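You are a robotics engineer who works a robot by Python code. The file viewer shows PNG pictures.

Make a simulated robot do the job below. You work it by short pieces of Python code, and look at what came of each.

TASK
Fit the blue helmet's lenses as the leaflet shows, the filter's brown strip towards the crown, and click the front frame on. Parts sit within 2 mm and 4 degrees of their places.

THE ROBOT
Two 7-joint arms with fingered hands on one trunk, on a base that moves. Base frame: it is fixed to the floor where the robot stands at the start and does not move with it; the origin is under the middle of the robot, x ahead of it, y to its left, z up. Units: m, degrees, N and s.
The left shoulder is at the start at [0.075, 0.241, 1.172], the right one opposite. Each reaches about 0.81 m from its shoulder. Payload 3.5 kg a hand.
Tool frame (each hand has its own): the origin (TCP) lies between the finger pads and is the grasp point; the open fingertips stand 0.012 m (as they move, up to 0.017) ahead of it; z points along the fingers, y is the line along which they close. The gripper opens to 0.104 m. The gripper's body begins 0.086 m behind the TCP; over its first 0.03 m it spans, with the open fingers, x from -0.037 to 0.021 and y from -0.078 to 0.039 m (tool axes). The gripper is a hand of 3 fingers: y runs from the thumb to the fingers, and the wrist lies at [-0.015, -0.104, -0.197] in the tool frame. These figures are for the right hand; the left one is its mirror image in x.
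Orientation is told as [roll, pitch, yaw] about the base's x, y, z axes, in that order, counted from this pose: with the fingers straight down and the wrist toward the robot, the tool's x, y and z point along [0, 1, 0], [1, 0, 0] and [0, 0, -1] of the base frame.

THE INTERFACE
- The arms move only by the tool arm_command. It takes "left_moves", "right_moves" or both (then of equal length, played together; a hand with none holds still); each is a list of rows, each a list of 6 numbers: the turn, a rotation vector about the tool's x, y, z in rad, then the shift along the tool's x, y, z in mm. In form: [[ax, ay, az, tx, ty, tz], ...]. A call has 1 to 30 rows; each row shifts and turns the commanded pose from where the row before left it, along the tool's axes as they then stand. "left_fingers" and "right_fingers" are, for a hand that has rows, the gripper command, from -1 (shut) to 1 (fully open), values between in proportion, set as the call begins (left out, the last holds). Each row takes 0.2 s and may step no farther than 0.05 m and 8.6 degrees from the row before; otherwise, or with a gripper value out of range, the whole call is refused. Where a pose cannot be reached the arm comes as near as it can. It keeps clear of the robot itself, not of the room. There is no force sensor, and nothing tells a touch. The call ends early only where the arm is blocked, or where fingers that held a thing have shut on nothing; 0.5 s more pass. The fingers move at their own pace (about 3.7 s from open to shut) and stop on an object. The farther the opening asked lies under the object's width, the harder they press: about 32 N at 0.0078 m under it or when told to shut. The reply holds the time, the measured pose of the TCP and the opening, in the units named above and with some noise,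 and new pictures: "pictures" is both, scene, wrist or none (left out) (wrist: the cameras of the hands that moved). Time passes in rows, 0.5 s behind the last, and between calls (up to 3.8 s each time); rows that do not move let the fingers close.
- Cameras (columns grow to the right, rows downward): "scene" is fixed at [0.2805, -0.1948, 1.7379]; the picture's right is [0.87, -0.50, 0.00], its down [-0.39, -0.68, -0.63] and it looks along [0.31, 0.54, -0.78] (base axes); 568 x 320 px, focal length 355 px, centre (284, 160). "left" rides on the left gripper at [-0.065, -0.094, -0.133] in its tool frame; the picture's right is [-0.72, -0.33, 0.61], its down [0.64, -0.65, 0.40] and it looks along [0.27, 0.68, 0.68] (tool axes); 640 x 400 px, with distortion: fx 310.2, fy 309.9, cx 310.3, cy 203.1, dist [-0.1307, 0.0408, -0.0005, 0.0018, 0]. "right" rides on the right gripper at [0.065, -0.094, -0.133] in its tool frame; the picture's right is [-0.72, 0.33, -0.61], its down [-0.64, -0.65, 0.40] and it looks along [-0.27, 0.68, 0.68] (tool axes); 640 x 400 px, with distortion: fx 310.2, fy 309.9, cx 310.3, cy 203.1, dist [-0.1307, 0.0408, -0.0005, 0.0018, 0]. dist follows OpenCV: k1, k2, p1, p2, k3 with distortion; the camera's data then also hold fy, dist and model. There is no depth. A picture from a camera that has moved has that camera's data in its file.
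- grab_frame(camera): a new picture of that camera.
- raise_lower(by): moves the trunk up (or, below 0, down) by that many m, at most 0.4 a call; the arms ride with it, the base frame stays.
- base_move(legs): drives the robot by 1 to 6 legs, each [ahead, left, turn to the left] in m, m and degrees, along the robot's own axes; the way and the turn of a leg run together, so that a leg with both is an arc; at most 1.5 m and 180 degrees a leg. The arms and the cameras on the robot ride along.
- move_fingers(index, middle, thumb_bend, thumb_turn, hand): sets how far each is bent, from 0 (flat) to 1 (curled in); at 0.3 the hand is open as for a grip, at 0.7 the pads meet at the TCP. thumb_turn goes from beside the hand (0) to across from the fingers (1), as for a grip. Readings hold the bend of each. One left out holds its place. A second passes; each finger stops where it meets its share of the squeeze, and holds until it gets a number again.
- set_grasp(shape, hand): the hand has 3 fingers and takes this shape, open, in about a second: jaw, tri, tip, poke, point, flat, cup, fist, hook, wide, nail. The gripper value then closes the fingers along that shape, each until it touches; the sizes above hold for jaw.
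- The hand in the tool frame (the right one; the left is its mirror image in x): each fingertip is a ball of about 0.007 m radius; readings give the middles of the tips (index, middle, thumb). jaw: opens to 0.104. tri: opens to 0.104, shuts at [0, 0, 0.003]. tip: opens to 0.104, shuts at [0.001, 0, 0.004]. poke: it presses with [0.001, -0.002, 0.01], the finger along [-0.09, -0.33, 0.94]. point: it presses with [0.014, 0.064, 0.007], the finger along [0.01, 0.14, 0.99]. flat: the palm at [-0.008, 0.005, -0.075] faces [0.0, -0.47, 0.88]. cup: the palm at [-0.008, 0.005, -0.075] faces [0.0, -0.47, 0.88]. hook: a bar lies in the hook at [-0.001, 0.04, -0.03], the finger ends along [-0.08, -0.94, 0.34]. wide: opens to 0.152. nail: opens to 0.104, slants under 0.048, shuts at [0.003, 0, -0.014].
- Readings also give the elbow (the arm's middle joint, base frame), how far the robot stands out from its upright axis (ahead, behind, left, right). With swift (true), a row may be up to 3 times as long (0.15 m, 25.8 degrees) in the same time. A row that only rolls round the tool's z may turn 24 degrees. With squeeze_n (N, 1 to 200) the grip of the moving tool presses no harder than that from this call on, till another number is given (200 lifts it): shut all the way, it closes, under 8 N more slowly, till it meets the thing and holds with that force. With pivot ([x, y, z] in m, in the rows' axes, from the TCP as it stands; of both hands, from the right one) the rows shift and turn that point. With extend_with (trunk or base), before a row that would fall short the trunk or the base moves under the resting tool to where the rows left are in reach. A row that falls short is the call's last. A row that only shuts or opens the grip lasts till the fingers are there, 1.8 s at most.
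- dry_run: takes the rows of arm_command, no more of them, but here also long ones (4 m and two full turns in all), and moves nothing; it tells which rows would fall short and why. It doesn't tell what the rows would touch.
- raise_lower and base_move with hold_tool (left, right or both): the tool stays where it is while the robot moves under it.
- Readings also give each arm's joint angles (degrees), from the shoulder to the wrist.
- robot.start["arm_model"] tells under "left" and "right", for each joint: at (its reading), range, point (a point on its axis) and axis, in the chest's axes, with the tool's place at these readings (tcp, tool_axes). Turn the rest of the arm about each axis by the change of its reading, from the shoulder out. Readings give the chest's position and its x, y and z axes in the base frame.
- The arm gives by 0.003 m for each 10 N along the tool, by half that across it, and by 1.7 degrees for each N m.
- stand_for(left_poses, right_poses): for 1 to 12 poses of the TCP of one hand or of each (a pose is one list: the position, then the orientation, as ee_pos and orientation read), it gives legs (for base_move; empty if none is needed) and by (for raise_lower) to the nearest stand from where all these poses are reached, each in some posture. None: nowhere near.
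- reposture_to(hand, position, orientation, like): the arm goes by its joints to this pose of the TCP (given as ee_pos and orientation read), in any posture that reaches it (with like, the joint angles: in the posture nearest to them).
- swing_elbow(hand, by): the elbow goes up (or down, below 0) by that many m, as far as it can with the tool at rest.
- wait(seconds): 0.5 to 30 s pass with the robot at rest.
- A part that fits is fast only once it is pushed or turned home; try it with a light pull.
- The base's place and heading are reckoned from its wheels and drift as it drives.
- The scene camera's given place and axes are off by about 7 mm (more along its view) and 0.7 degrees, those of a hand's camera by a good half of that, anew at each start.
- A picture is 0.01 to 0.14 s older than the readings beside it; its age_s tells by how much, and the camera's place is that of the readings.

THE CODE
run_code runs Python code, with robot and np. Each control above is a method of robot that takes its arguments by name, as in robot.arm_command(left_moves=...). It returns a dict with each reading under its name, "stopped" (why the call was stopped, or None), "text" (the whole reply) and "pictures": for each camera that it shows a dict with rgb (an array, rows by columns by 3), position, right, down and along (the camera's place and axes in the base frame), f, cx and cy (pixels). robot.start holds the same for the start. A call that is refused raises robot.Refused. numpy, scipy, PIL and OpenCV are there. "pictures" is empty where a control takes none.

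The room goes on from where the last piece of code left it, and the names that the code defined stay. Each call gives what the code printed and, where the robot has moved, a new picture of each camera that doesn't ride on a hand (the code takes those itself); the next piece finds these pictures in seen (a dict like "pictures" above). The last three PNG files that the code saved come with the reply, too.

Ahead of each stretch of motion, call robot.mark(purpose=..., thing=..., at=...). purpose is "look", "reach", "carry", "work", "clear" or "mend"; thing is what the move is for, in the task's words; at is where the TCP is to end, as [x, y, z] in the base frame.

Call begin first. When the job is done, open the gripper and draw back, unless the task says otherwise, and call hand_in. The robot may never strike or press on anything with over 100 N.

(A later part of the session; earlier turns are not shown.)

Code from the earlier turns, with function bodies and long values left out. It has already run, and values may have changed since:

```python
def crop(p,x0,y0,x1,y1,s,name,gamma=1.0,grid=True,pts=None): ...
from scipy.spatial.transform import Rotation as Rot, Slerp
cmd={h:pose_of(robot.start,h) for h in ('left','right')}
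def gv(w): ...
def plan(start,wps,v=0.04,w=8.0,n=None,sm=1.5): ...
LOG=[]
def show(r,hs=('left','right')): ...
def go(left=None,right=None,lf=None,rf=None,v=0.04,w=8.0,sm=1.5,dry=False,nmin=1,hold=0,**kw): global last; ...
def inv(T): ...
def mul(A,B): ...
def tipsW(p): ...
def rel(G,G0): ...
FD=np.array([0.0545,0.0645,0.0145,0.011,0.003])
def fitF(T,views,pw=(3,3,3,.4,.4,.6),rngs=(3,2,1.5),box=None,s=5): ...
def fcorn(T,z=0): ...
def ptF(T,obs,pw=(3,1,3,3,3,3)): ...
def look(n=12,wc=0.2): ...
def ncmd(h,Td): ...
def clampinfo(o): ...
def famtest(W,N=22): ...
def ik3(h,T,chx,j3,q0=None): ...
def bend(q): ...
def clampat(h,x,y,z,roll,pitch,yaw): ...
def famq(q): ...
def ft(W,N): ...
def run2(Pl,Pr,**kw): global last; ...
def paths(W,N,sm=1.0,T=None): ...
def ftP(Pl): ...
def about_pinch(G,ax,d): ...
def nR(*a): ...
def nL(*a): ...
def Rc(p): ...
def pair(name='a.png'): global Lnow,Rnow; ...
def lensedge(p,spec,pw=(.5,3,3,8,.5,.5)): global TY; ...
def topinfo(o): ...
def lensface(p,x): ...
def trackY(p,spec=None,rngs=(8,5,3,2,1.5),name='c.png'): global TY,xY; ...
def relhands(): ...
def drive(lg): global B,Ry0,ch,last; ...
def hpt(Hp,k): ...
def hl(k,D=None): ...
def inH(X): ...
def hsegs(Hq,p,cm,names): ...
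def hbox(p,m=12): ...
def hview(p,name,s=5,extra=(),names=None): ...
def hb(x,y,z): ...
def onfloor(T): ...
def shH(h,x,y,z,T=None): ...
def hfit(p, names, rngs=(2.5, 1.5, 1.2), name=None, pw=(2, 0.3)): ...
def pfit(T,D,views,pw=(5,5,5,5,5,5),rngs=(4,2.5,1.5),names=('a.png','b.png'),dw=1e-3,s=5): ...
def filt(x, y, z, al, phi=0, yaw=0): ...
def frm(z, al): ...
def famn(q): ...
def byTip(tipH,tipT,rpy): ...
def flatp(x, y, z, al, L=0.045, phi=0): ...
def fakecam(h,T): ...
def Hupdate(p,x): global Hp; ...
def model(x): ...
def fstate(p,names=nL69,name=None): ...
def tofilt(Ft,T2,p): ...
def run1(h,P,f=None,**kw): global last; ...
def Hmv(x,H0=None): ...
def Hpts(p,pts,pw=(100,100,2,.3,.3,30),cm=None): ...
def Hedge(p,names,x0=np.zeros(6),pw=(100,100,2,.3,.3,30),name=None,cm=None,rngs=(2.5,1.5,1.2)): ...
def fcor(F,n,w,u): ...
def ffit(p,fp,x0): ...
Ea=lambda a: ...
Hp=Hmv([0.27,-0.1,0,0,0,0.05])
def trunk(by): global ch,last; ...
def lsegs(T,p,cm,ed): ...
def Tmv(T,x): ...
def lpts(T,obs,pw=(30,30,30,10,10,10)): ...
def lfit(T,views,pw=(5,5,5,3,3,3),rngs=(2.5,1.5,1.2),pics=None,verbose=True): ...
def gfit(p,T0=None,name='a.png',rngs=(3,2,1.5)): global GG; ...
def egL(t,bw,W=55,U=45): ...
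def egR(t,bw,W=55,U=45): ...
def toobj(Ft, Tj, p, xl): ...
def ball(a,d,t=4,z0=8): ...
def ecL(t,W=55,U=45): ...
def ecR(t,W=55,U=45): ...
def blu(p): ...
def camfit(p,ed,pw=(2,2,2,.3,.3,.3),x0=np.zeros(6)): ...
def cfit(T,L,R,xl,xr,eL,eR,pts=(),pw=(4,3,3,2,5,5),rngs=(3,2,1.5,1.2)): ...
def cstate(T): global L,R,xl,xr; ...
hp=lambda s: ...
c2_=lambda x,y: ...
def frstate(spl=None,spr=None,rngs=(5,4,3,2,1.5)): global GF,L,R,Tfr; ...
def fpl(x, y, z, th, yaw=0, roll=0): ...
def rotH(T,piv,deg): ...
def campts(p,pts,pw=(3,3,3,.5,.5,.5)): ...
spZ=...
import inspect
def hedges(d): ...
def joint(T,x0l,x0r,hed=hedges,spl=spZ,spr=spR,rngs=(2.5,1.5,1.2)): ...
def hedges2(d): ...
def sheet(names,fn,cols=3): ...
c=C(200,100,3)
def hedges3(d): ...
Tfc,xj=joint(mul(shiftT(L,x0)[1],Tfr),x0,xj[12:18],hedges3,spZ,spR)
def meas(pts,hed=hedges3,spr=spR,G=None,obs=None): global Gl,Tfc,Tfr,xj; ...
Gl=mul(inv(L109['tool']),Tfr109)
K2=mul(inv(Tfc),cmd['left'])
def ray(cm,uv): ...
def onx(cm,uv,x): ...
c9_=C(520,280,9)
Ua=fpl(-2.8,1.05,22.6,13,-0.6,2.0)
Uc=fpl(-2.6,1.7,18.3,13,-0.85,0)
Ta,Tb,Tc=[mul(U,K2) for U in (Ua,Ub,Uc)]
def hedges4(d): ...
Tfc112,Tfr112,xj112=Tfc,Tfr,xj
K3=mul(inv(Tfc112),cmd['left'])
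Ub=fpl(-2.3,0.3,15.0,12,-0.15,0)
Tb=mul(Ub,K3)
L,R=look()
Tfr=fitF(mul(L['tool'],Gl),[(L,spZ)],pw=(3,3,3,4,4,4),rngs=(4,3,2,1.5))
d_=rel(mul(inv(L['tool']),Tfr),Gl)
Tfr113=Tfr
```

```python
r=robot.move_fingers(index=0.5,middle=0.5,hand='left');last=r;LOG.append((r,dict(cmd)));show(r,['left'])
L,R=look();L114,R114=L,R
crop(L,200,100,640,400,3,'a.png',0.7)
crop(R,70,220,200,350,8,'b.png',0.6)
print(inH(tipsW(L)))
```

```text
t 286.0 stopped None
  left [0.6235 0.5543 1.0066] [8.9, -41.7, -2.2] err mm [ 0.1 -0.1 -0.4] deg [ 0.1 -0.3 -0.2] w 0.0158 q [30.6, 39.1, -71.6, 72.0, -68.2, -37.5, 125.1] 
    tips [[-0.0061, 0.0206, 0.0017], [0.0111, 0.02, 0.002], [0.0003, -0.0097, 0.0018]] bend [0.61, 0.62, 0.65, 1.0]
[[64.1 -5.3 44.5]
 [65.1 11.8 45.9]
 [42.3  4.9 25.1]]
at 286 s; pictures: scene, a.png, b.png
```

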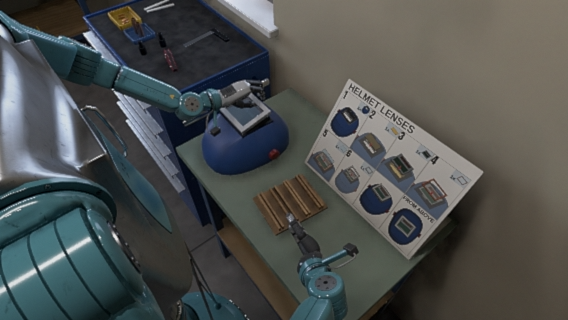

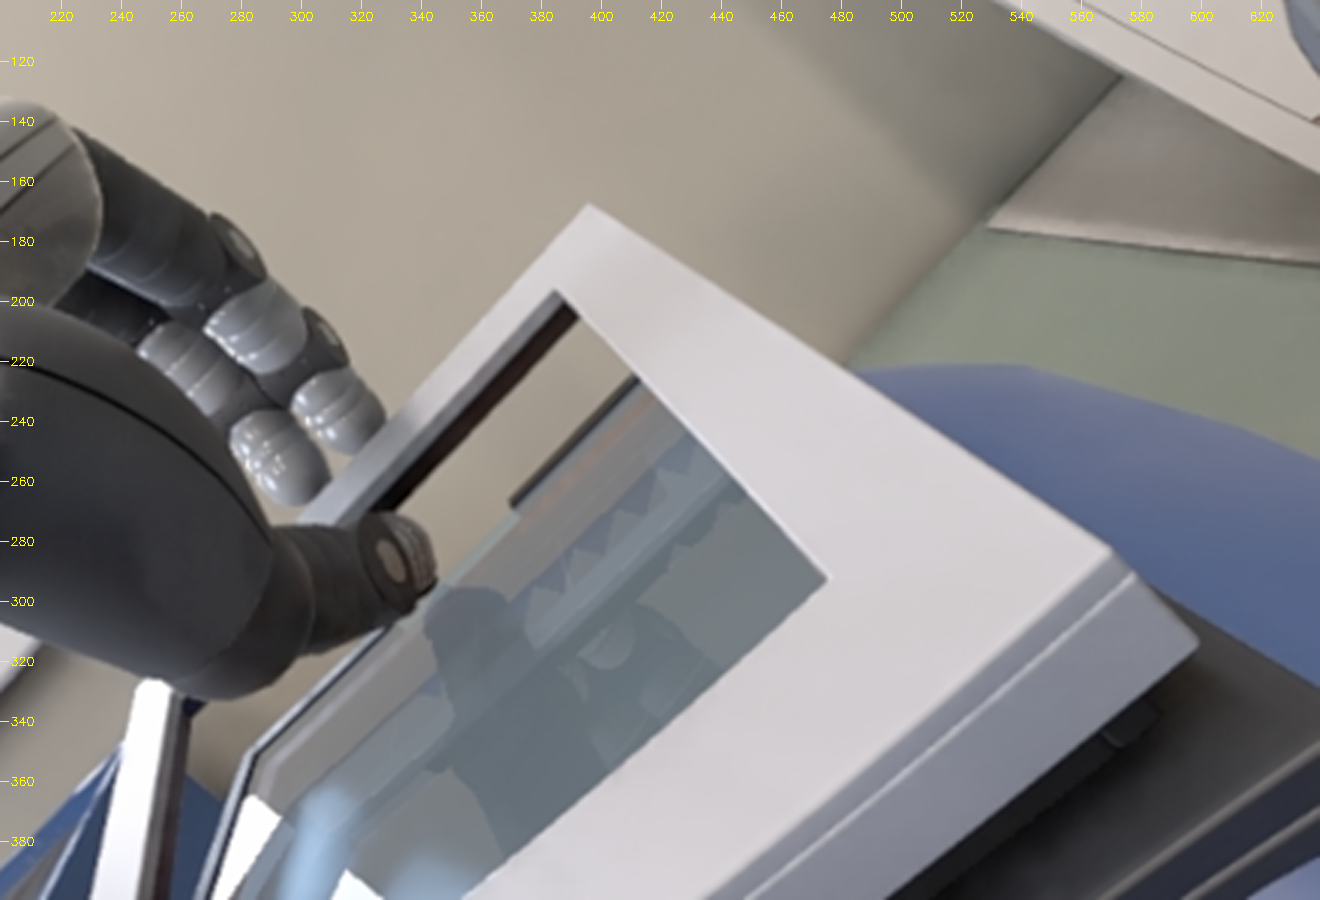

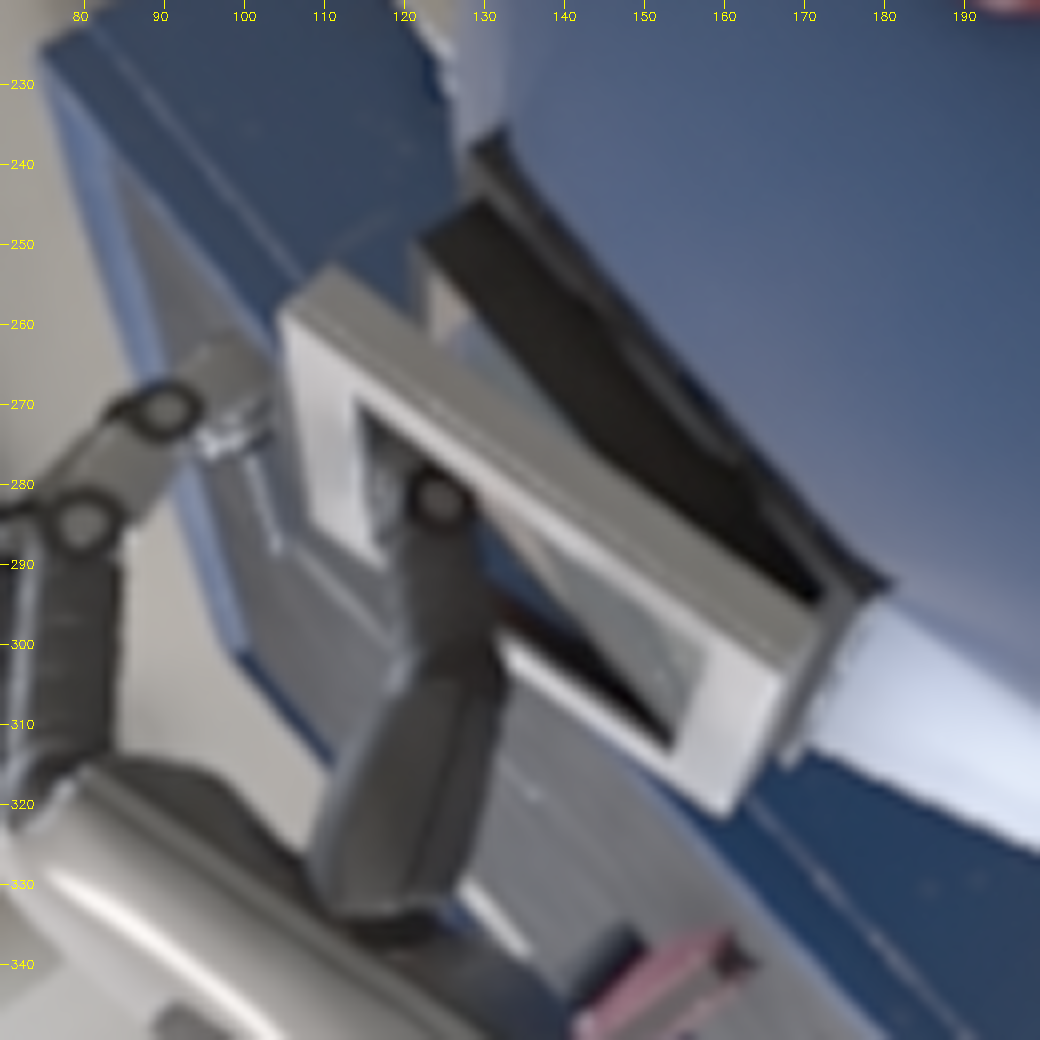

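```python
T0=cmd['left'];P=[]
angs=[2,5,9,13.5,18,23,28,33,38,42.5,46.5,50,52]
for a in angs:
    T=rotH(T0,(38.5,5,34.5),a);k=min(1,a/10)
    T=(T[0]+Hp[1]@np.array([-0.5*k,0,1.0*k])/1e3,T[1]);P.append(T)
print([inH(T[0]+T[1]@L['tips'][2]).tolist() for T in P])
robot.mark(purpose="carry",thing="front frame",at=[float(v) for v in P[-1][0]])
r=run1('left',P)
L,R=look();L115,R115=L,R
crop(L,200,100,640,400,3,'a.png',0.7)
crop(R,70,220,200,350,8,'b.png',0.6)
print(inH(tipsW(L)))
```

```text
[[41.4, 5.1, 25.2], [40.8, 5.1, 25.3], [39.9, 5.1, 25.6], [39.1, 5.1, 25.6], [38.3, 5.1, 25.5], [37.4, 5.1, 25.5], [36.5, 5.1, 25.6], [35.7, 5.1, 25.8], [34.8, 5.1, 26.0], [34.1, 5.1, 26.3], [33.5, 5.1, 26.6], [32.9, 5.1, 26.9], [32.6, 5.1, 27.1]]
t 289.2 stopped None
  left [0.6202 0.554  1.0008] [1.0, 10.1, 0.4] err mm [ 2.1  0.4 -0.6] deg [-0.2 -0.   0. ] w 0.0286 q [71.5, 33.3, -109.8, 61.4, 69.8, -32.6, 36.2] 
    tips [[-0.0048, 0.033, 0.0024], [0.0125, 0.0318, 0.0025], [0.0003, -0.0097, 0.0018]] bend [0.51, 0.52, 0.67, 1.0]
[[74.5 -4.8 18.6]
 [75.6 12.5 19. ]
 [33.6  5.5 26.8]]
at 289 s; pictures: scene, a.png, b.png
```

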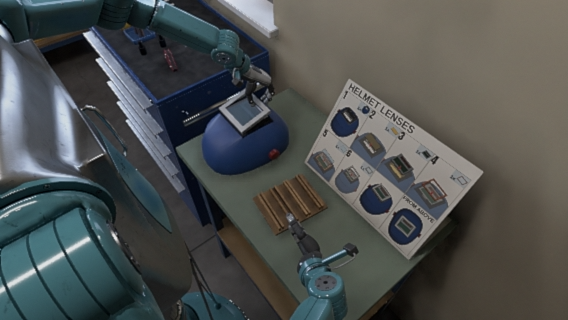

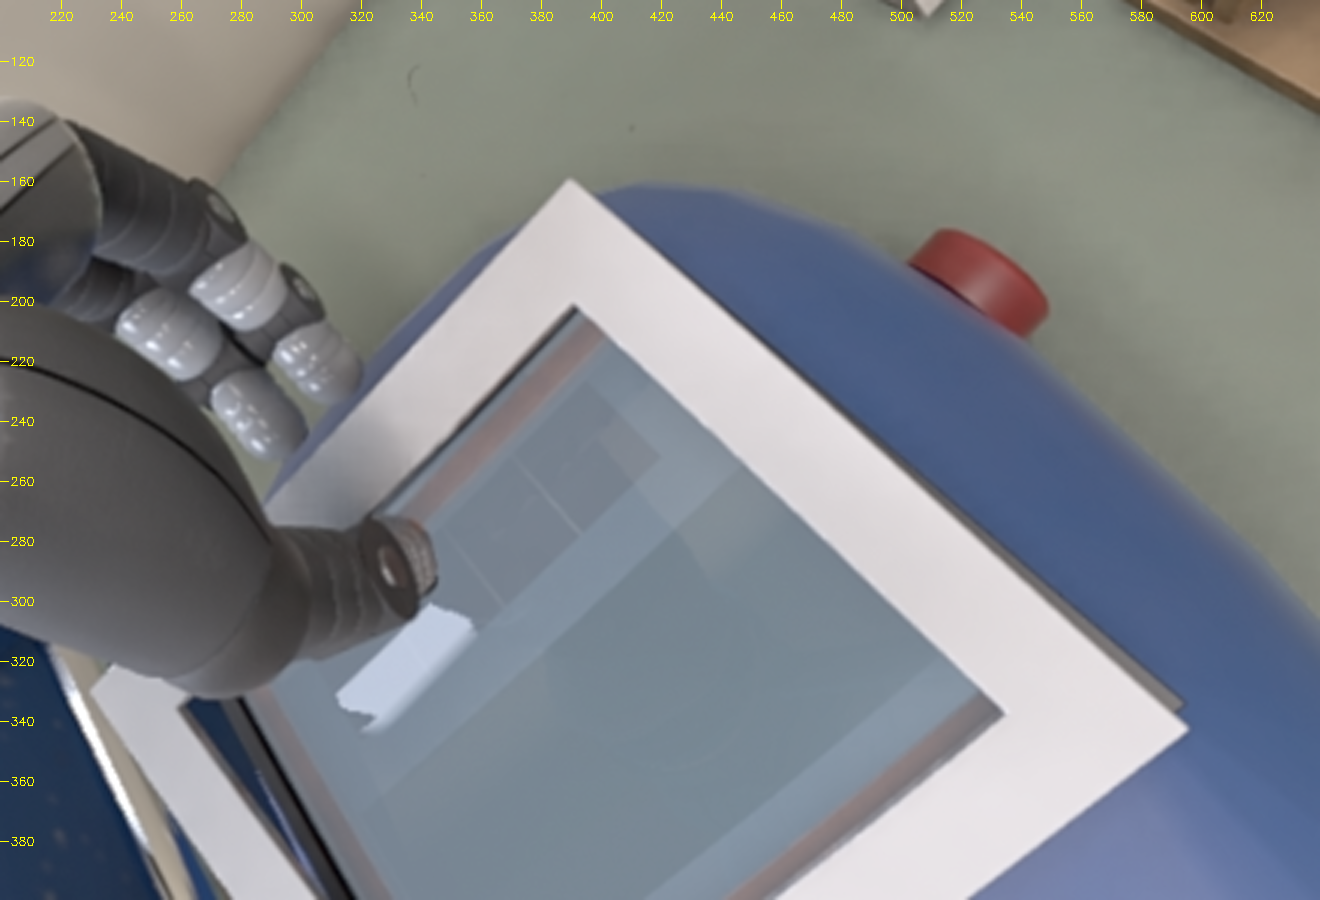

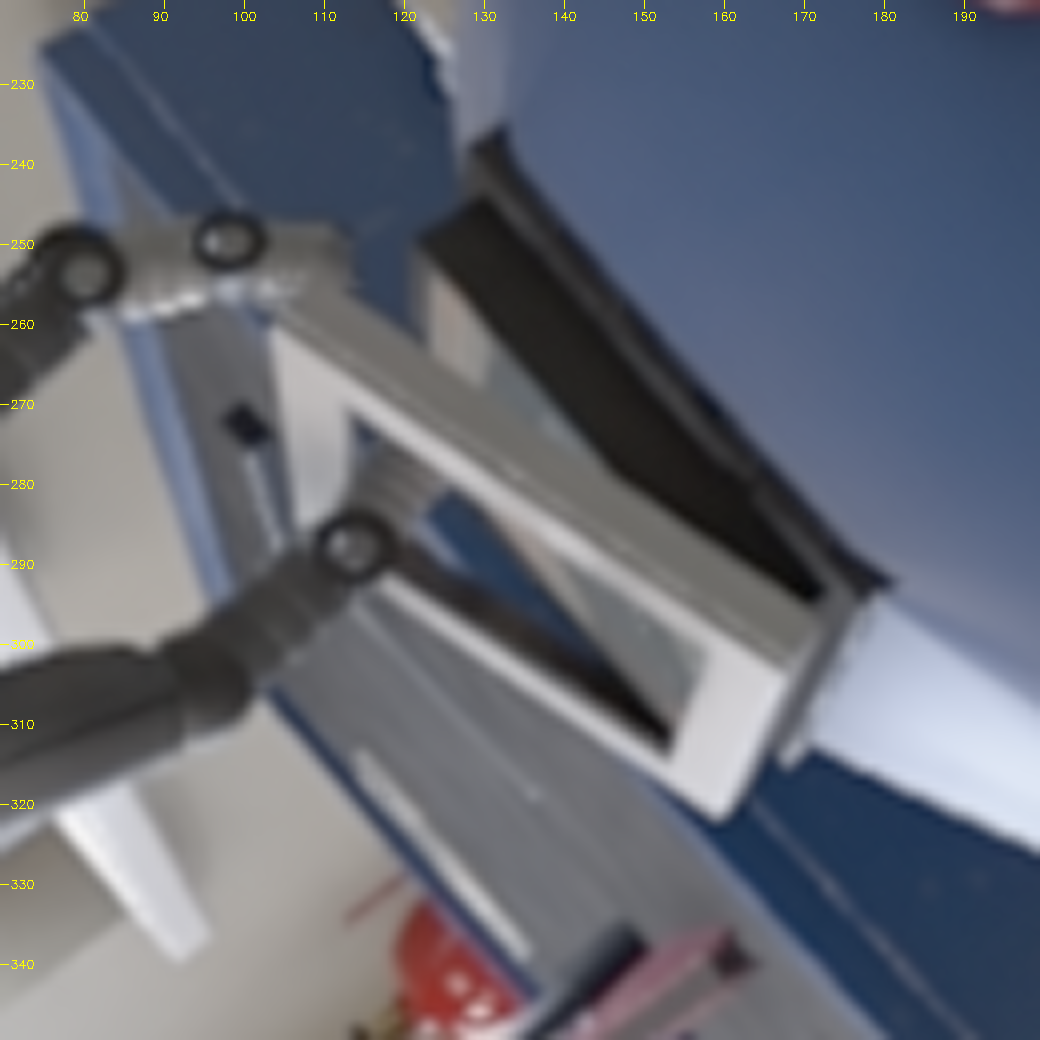

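```python
obs=[(L,'FRo',c(570,177)),(L,'FRi',c(574,303)),(L,'NRi',c(1005,714)),(L,'NRo',c(1190,729)),(L,'FLo',c(90,691)),(L,'FLi',c(177,708))]
Tfr=ptF(Tfr113,obs,pw=(3,3,3,3,3,3))
spU=[('to','F',0.03,0.5),('ti','F',0.03,0.45),('to','R',0.05,0.95),('ti','R',0.05,0.95),('ti','L',0.05,0.45),('to','L',0.05,0.4),('ti','N',0.65,0.97),('to','N',0.75,0.97)]
Tfr=fitF(Tfr,[(L,spU)],pw=(3,3,3,4,4,4),rngs=(3,2,1.5),box=(200,120,640,400),s=3)
print(inH(fcorn(Tfr,-FD[3])).tolist(), inH(Tfr[0]+Tfr[1]@np.array([0.0404,0,-0.003])))
Tfr115=Tfr
```

```text
pt [-0.8   0.61 -0.05  0.31 -1.96 -0.07] [ 0.1  0.2 -0.3 -0.2  0.4 -0.2 -0.2  0.2  0.   0.1 -0.  -0.2]
LtoF:60/-0.20/0.10 LtiF:43/0.40/0.10 LtoR:123/-0.10/0.10 LtiR:89/0.10/0.10 LtiL:31/-0.00/0.10 LtoL:34/0.00/0.20 LtiN:39/-0.00/0.10 LtoN:37/-0.00/0.00
[-0.09 -0.02  0.17  0.09 -0.29 -0.01  0.    0.    0.    0.    0.    0.  ] [0.12 0.06 0.1  0.19 0.41 0.1 ]
tips [[72.2, -6.0, -28.7], [73.2, 11.3, -28.6], [34.6, 4.2, -10.5]]
[[53.4, 65.8, 30.7], [52.9, -63.2, 30.3], [-52.6, -62.7, 2.9], [-52.0, 66.3, 3.3]] [37.3  1.3 35.5]
at 289 s; pictures: a.png
```

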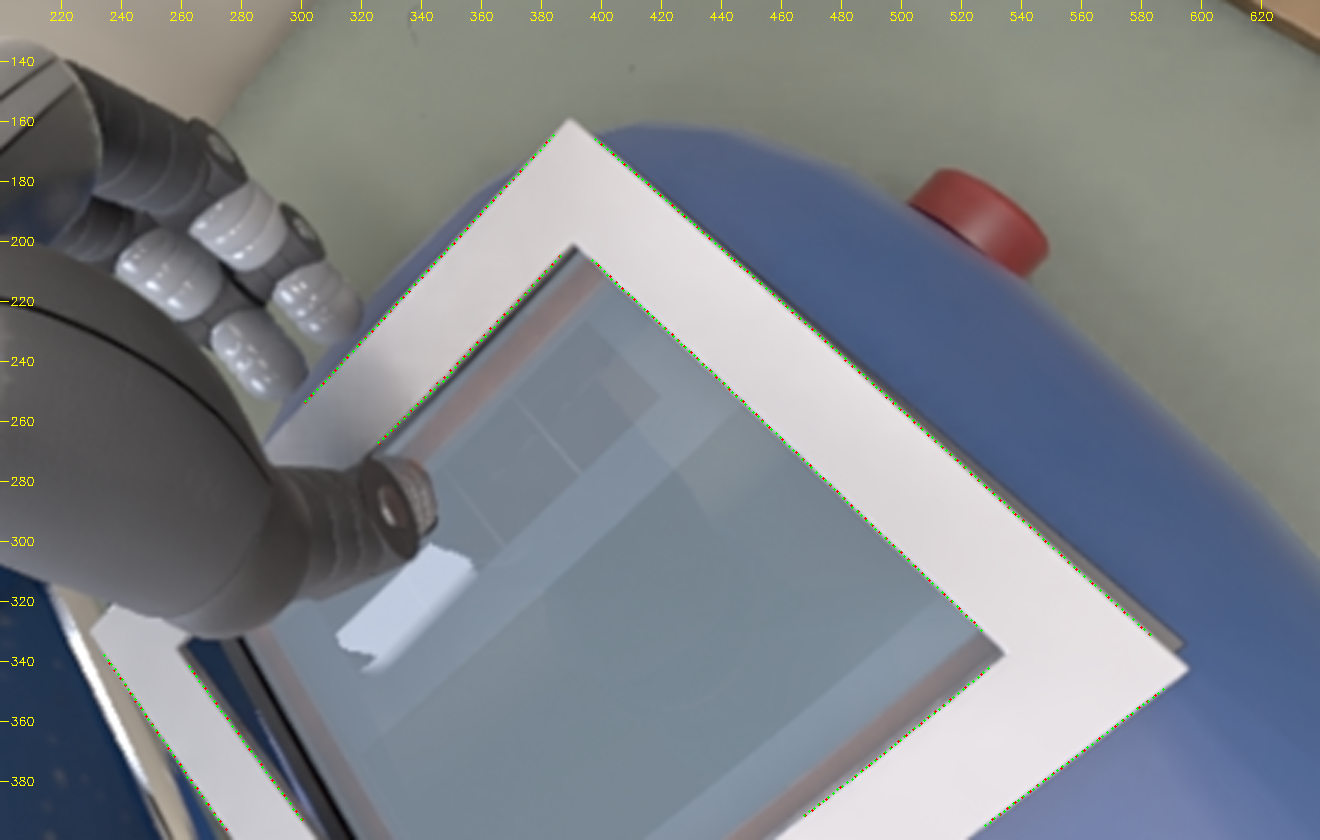

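```python
T0=cmd['left'];P=[]
for dx,dz,a in [(0,-1.2,2),(-0.2,-2.4,4),(-0.9,-3,5),(-1.8,-3,5),(-2.8,-3,5),(-3.8,-3,5),(-5,-3,5)]:
    T=rotH(T0,(32.6,5,27.1),a);P.append((T[0]+Hp[1]@np.array([dx,0,dz])/1e3,T[1]))
print(inH(P[-1][0]+L['tips']@P[-1][1].T).tolist())
robot.mark(purpose="carry",thing="front frame",at=[float(v) for v in P[-1][0]])
r=run1('left',P)
L,R=look();L116,R116=L,R
crop(L,200,100,640,400,3,'a.png',0.7)
crop(R,70,220,200,350,8,'b.png',0.6)
print(inH(tipsW(L)))
```

```text
[[67.7, -5.2, 12.3], [68.8, 12.2, 12.7], [27.6, 5.1, 24.1]]
t 290.8 stopped None
  left [0.6147 0.5534 0.9971] [0.7, 14.8, 0.2] err mm [ 1.6  0.4 -0.4] deg [ 0.2 -0.3 -0.1] w 0.0282 q [70.8, 30.9, -108.3, 56.3, 78.3, -36.9, 27.4] 
    tips [[-0.0062, 0.0333, 0.0042], [0.0113, 0.0331, 0.0042], [0.0003, -0.0097, 0.0018]] bend [0.5, 0.5, 0.67, 1.0]
[[67.6 -5.9 10.2]
 [69.8 11.5 10.4]
 [27.9  5.8 23.6]]
at 291 s; pictures: scene, a.png, b.png
```

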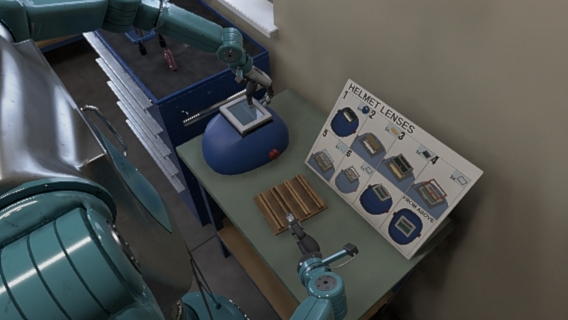

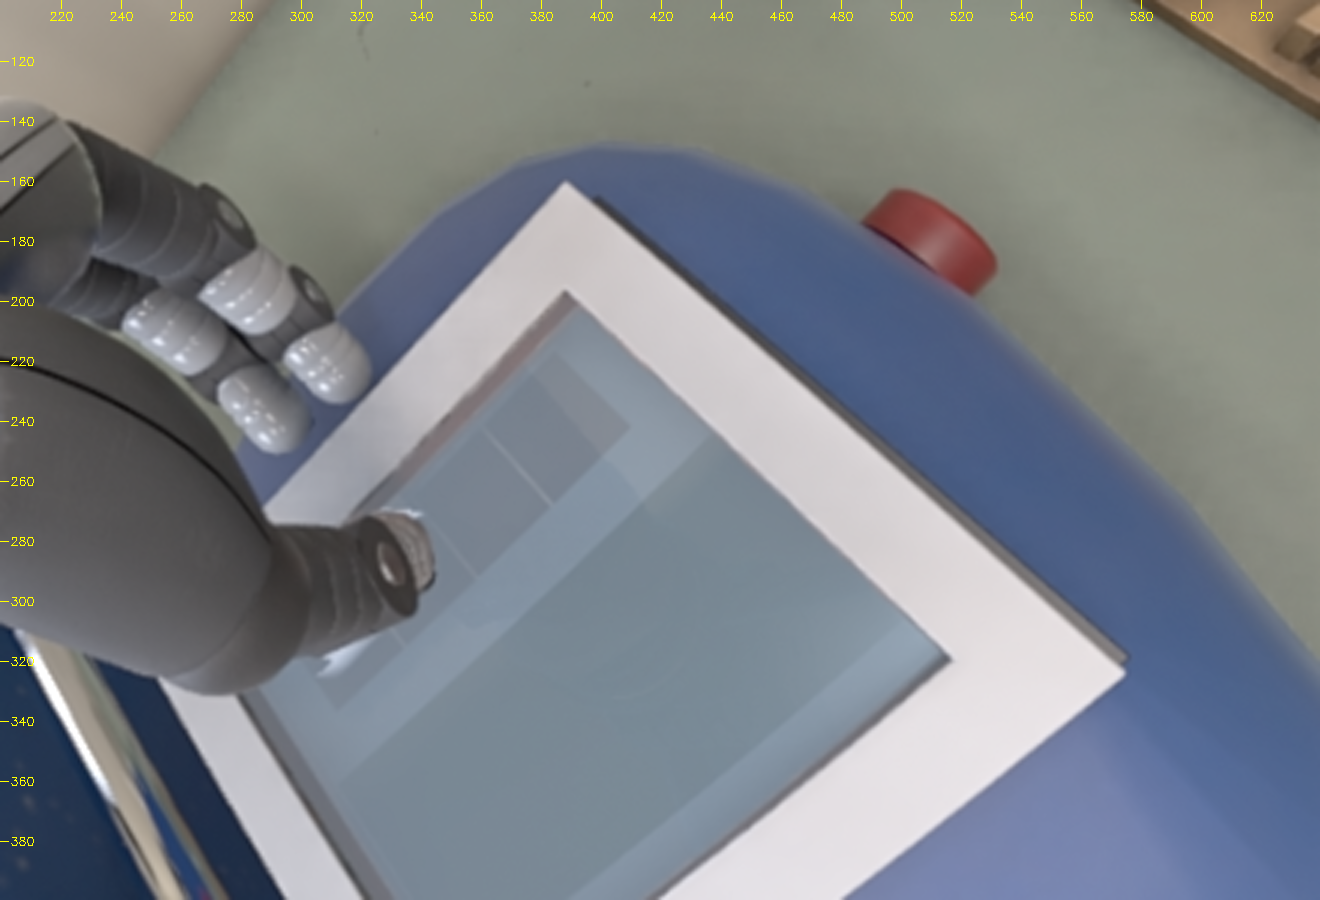

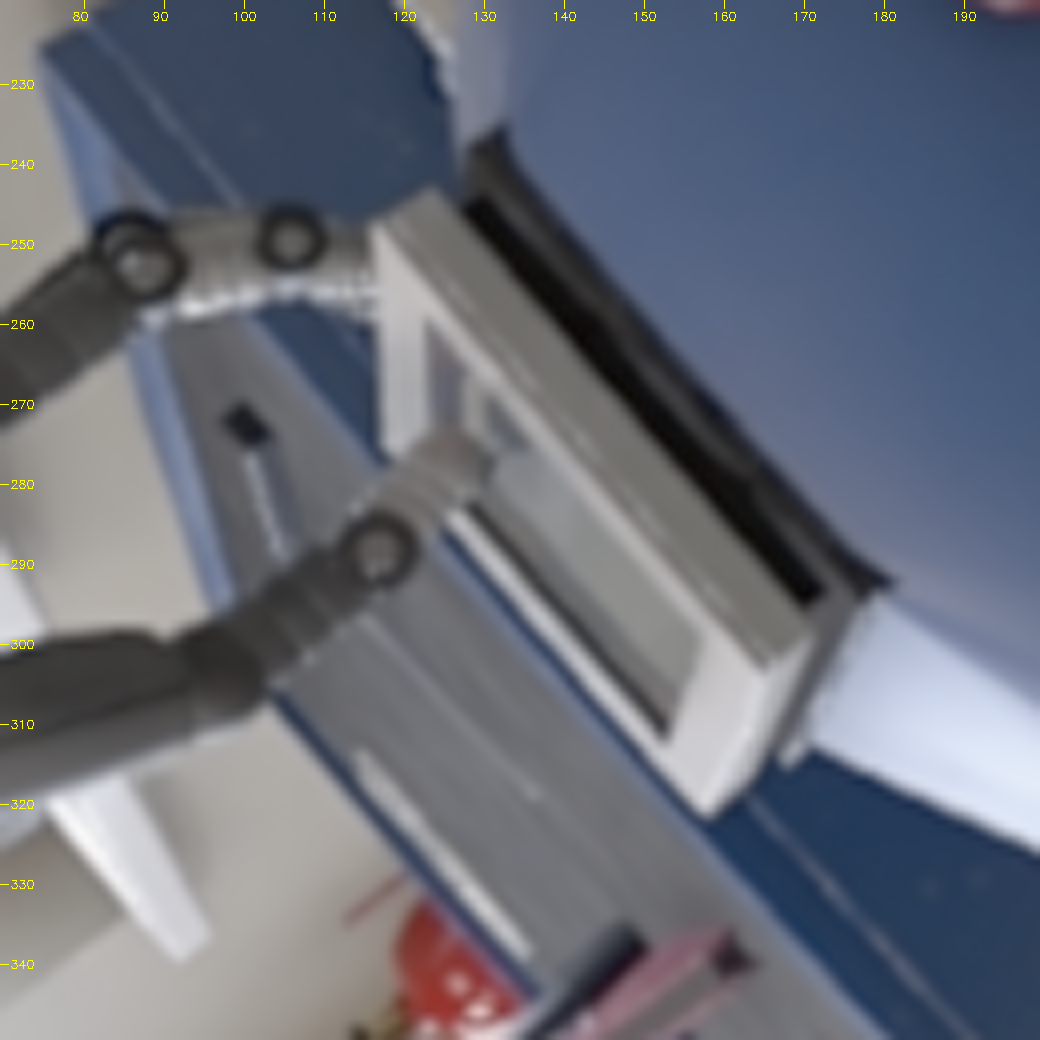

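```python
obs=[(L,'FRo',c(566,180)),(L,'FRi',c(565,289)),(L,'NRi',c(954,659)),(L,'NRo',c(1127,673))]
Tfr=ptF(fpl(0,0,15,0),obs,pw=(3,3,3,1,1,3))
spV=[('to','F',0.03,0.6),('ti','F',0.03,0.55),('to','R',0.05,0.95),('ti','R',0.05,0.95),('ti','L',0.12,0.6),('to','L',0.15,0.55),('ti','N',0.5,0.97),('to','N',0.68,0.97)]
Tfr=fitF(Tfr,[(L,spV)],pw=(3,3,3,1,1,4),rngs=(3,2,1.5))
print('raw top',inH(fcorn(Tfr,0)).tolist())
def hedges5(d):
    hz=14.3+d[0];a=49.9+d[1];b=60+d[1];fa=56.7+d[2];fb=66.8+d[2]
    eL=[((52,-fb,0),(-52,-fb,0))]
    eR=[((46,-b,0),(-46,-b,0)),((a,-b,0.5),(a,-b,4)),((-a,-b,0.5),(-a,-b,4)),((-fa,-55,0),(-fa,55,0))]
    return eL,eR
spR5=[('to','F',0.4,0.9),('ti','F',0.05,0.5),('to','R',0.05,0.95),('bo','R',0.08,0.92),('ti','R',0.05,0.95),('ti','N',0.1,0.9),('to','L',0.3,0.95),('ti','L',0.2,0.95)]
Tfc,xj=joint(Tfr,np.zeros(6),xj[12:18],hedges5,spV,spR5,rngs=(3,2,1.5))
Tfr116,Tfc116,xj116=Tfr,Tfc,xj
crop(R,105,230,190,330,11,'c.png',0.5)
print(last['text'])
```

```text
pt [ 1.1   1.49 -0.55 -0.03 -0.28 -0.35] [-0.1  0.3  0.1 -0.3  0.  -0.   0.   0.1]
LtoF:63/-0.10/0.10 LtiF:47/0.20/0.10 LtoR:111/-0.20/0.00 LtiR:80/0.20/0.10 LtiL:35/0.10/0.00 LtoL:34/-0.10/0.10 LtiN:53/0.10/0.10 LtoN:46/-0.10/0.00
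[ 0.05  0.04  0.01  0.15  0.09 -0.06  0.    0.    0.    0.    0.    0.  ] [0.1  0.06 0.16 0.15 0.37 0.1 ]
tips [[66.5, -7.0, -7.5], [68.5, 10.4, -7.3], [26.8, 4.5, 6.1]]
raw top [[56.1, 65.6, 17.8], [55.2, -63.4, 17.5], [-53.8, -62.6, 17.1], [-52.9, 66.4, 17.4]]
LtoF:63/-0.10/0.09 LtiF:47/0.20/0.10 LtoR:111/-0.20/0.01 LtiR:80/0.20/0.10 LtiL:35/0.10/0.00 LtoL:34/-0.11/0.10 LtiN:53/0.10/0.10 LtoN:46/-0.00/0.05 RtoF:6/-0.19/0.06 RtiF:4/0.38/0.14 RtoR:33/0.02/0.10 RboR:30/-0.27/0.10 RtiR:7/0.53/0.10 RtiN:5/0.01/0.10 RtoL:12/1.48/0.00 RtiL:17/-0.01/0.10 0:43/0.03/0.10 0:30/0.01/0.10 1:3/0.11/0.00 2:3/-0.20/0.00 3:7/-0.09/0.10
[-0.36 -1.06  1.69 -0.18 -0.13 -0.03 -0.27 -0.48 -1.93  0.14  0.07 -0.09  2.47 -1.54 -3.32 -0.18 -0.03 -0.12  0.   -0.11 -0.02] [0.43 0.31 0.41 0.26 0.34 0.28]
[[ 55.8  64.5   7.6]
 [ 54.9 -64.5   7.7]
 [-54.1 -63.6   7.1]
 [-53.2  65.4   7. ]]
zyx [-0.43 -0.31 -0.06]
time: 290.8
left_ee_pos: [0.6147, 0.5534, 0.9971]
left_orientation: [0.7, 14.8, 0.2]
left_grip_width: 0.0282
left_shape: fingers
left_bend: [0.5, 0.5, 0.67, 1.0]
left_fingertips: [[-0.0062, 0.0333, 0.0042], [0.0113, 0.0331, 0.0042], [0.0003, -0.0097, 0.0018]]
left_joint angles: [70.8, 30.9, -108.3, 56.3, 78.3, -36.9, 27.4]
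left_elbow: [0.33, 0.613, 1.3666]
right_ee_pos: [0.5063, 0.14, 0.9992]
right_orientation: [105.7, 74.2, 13.5]
right_grip_width: 0.0506
right_shape: jaw
right_bend: [0.51, 0.51, 0.52, 1.0]
right_fingertips: [[0.0057, 0.0323, 0.0042], [-0.0108, 0.0317, 0.0041], [0.0001, -0.0326, 0.0028]]
right_joint angles: [0.5, 30.6, -26.1, 81.7, 94.7, -45.6, 73.7]
right_elbow: [0.2285, -0.1665, 1.1964]
left joints allow a turn about the tool's z of: [0.0, -70.0]
trunk travel left (down, up): [-0.56, 0.194]
robot x, y, heading: [0.1192, 0.2009, 9.3]
stands out: [0.62, 0.24, 0.442, 0.456]
chest position: [0.1219, 0.2028, 1.4676]
chest axes: [[0.9869, 0.1612, -0.0102], [-0.1612, 0.9869, 0.0], [0.01, 0.0017, 0.9999]]
at 291 s; pictures: a.png, b.png, c.png
```

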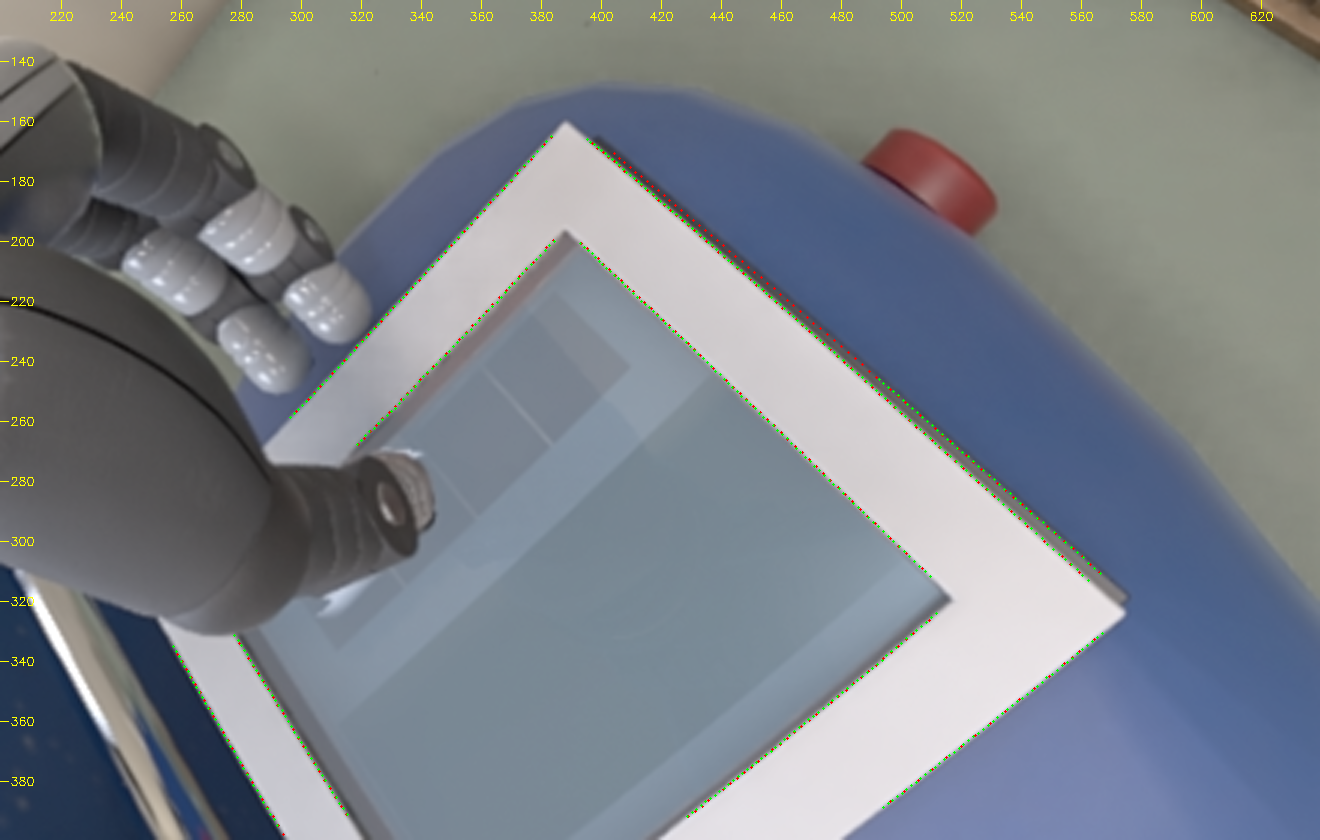

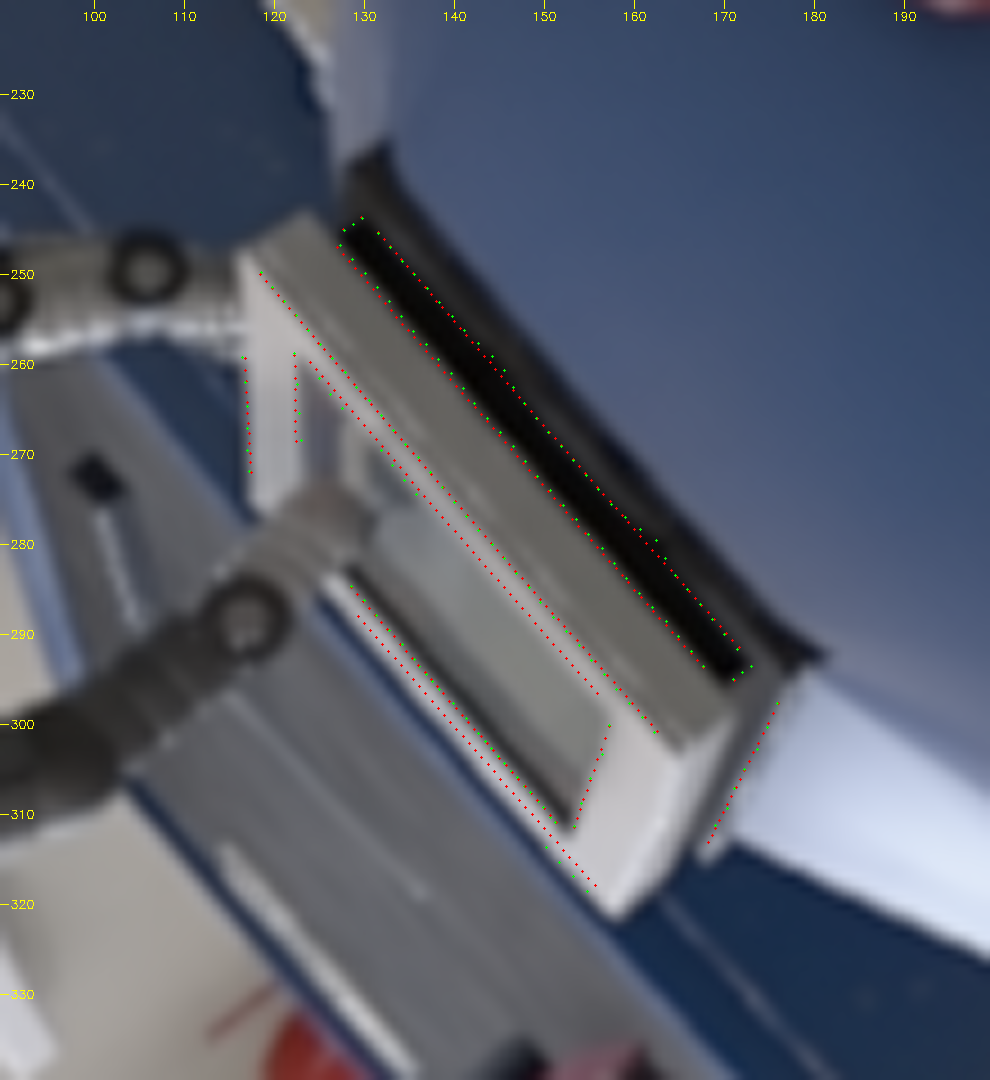

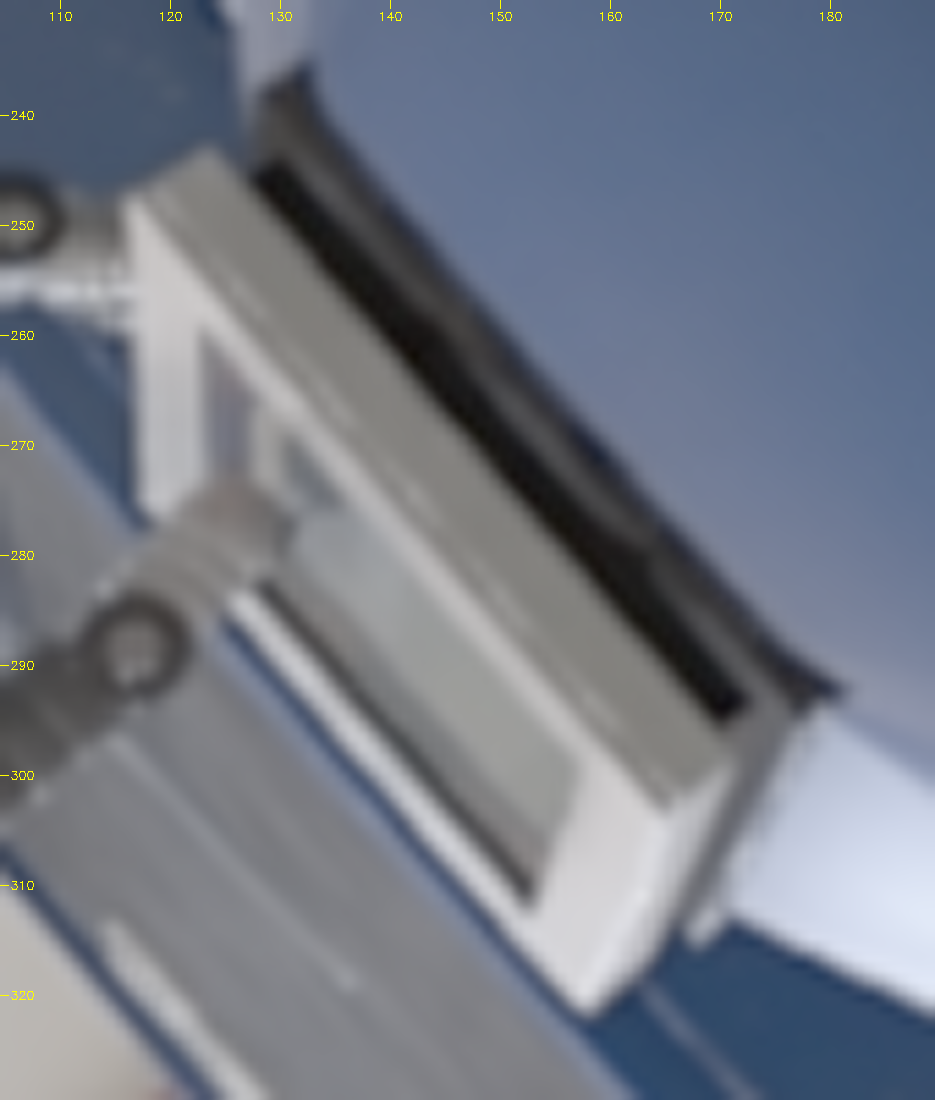

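```python
def HT(x,y,z,rpy=(0,0,0)): return byTip((x,y,z),(0,0,0),rpy)
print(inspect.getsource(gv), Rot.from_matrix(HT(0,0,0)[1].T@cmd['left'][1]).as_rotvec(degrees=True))
W1=HT(35,3,42,(0,9,-5));W2=HT(14,1,42,(0,2,-1));W3=HT(1.0,0.3,34,(0,-0.8,0))
robot.mark(purpose="reach",thing="front frame",at=[float(v) for v in W3[0]])
go(left=[W1,W2,W3],lf=gv(0.080),nmin=12,squeeze_n=200)
L,R=look();L117,R117=L,R
crop(L,160,60,640,400,3,'a.png',0.7)
crop(R,70,220,200,350,8,'b.png',0.6)
print(inH(tipsW(L)))
```

```text
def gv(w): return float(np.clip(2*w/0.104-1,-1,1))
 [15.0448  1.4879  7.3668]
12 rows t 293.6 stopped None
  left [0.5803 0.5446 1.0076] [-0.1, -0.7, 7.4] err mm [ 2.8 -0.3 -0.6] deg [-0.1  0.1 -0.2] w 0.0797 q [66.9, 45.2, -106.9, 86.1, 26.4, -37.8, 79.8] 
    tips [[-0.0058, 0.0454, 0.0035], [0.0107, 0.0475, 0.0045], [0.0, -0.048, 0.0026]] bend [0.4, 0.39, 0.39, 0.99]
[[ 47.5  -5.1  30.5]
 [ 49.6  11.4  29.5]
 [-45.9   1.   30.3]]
at 294 s; pictures: scene, a.png, b.png
```

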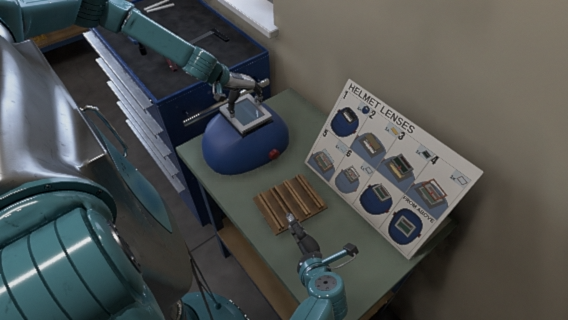

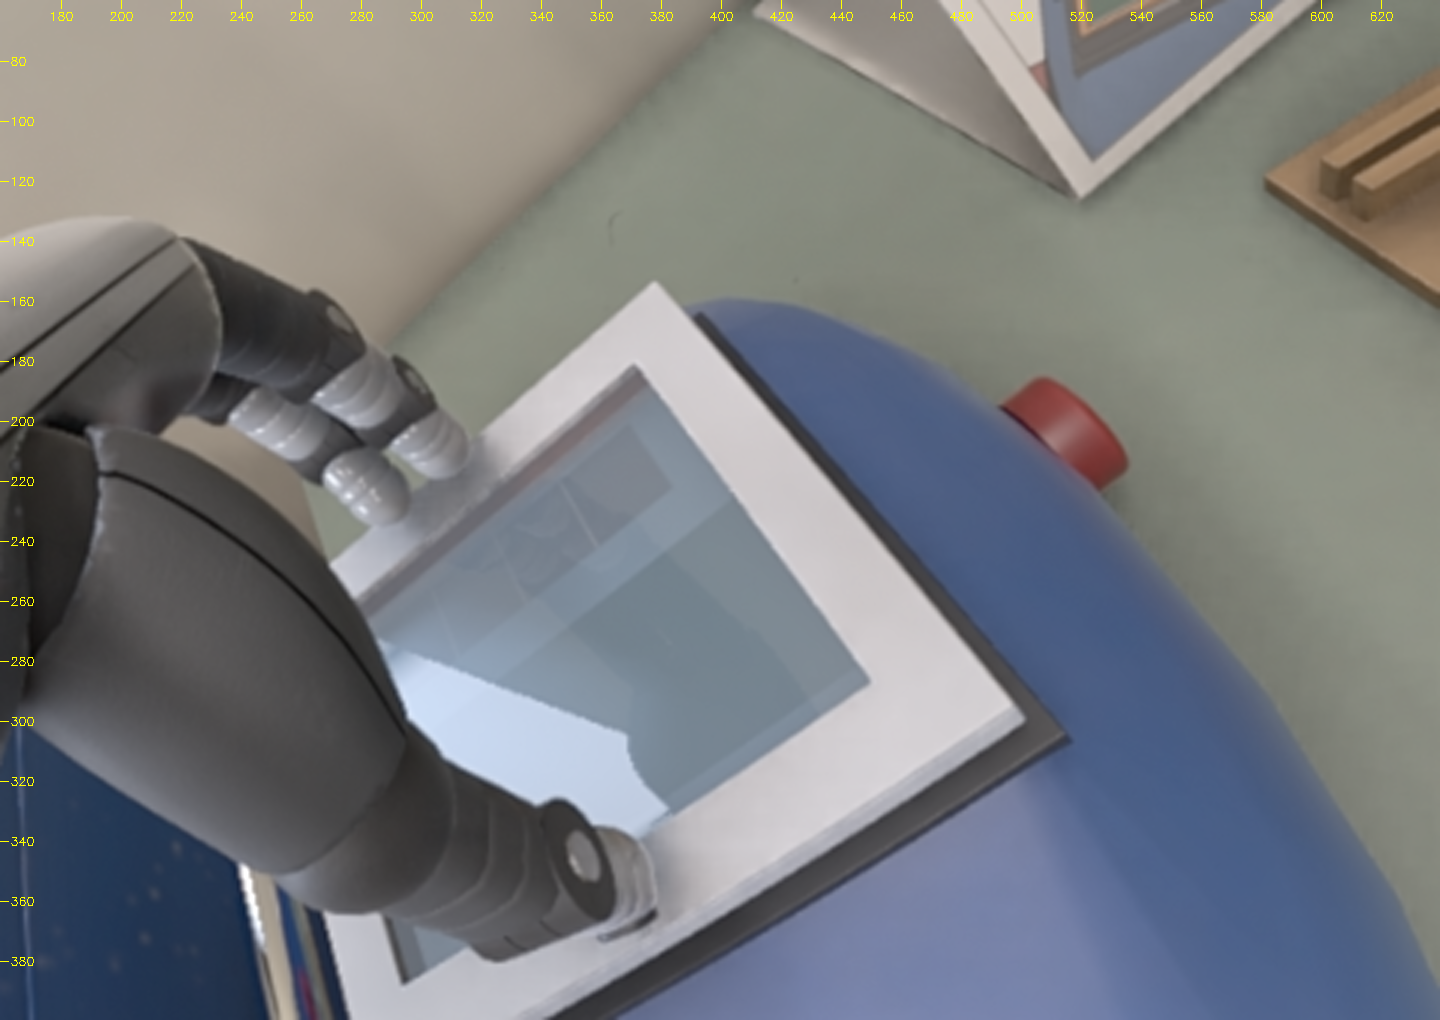

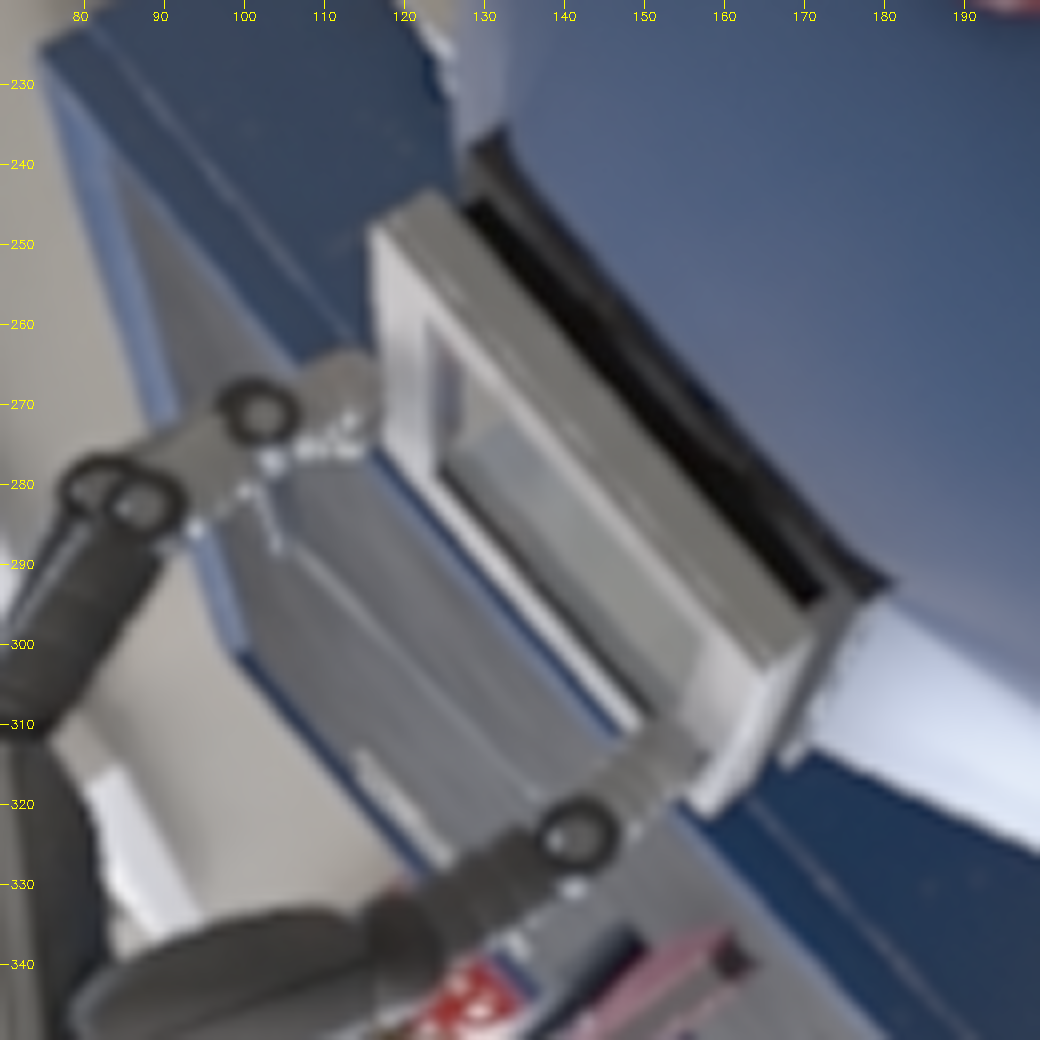

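```python
T0=cmd['left'];P=[(T0[0]+np.array([0,0,-d/1e3]),T0[1]) for d in (3,5.5,7.5,9.5,11.5,13,14)]
robot.mark(purpose="work",thing="front frame",at=[float(v) for v in P[-1][0]])
r=run1('left',P)
L,R=look();L118,R118=L,R
crop(L,160,60,640,400,3,'a.png',0.7)
crop(R,70,220,200,350,8,'b.png',0.6)
print(inH(tipsW(L)),inH(L['tool'][0])-inH(cmd['left'][0]))
```

```text
t 295.5 stopped None
  left [0.5804 0.5443 1.0036] [-0.2, -0.9, 7.6] err mm [ 2.9 -0.6  9.4] deg [-0.2 -0.1  0. ] w 0.0772 q [66.0, 44.4, -106.3, 84.3, 26.1, -37.2, 79.8] 
    tips [[-0.0058, 0.0454, 0.0035], [0.0109, 0.0462, 0.003], [-0.0006, -0.0501, 0.0012]] bend [0.4, 0.41, 0.4, 0.99]
[[ 48.4  -5.7  24.5]
 [ 49.2  11.   25. ]
 [-47.1  -0.5  25.3]] [ 2.  -0.2  7.3]
at 295 s; pictures: scene, a.png, b.png
```

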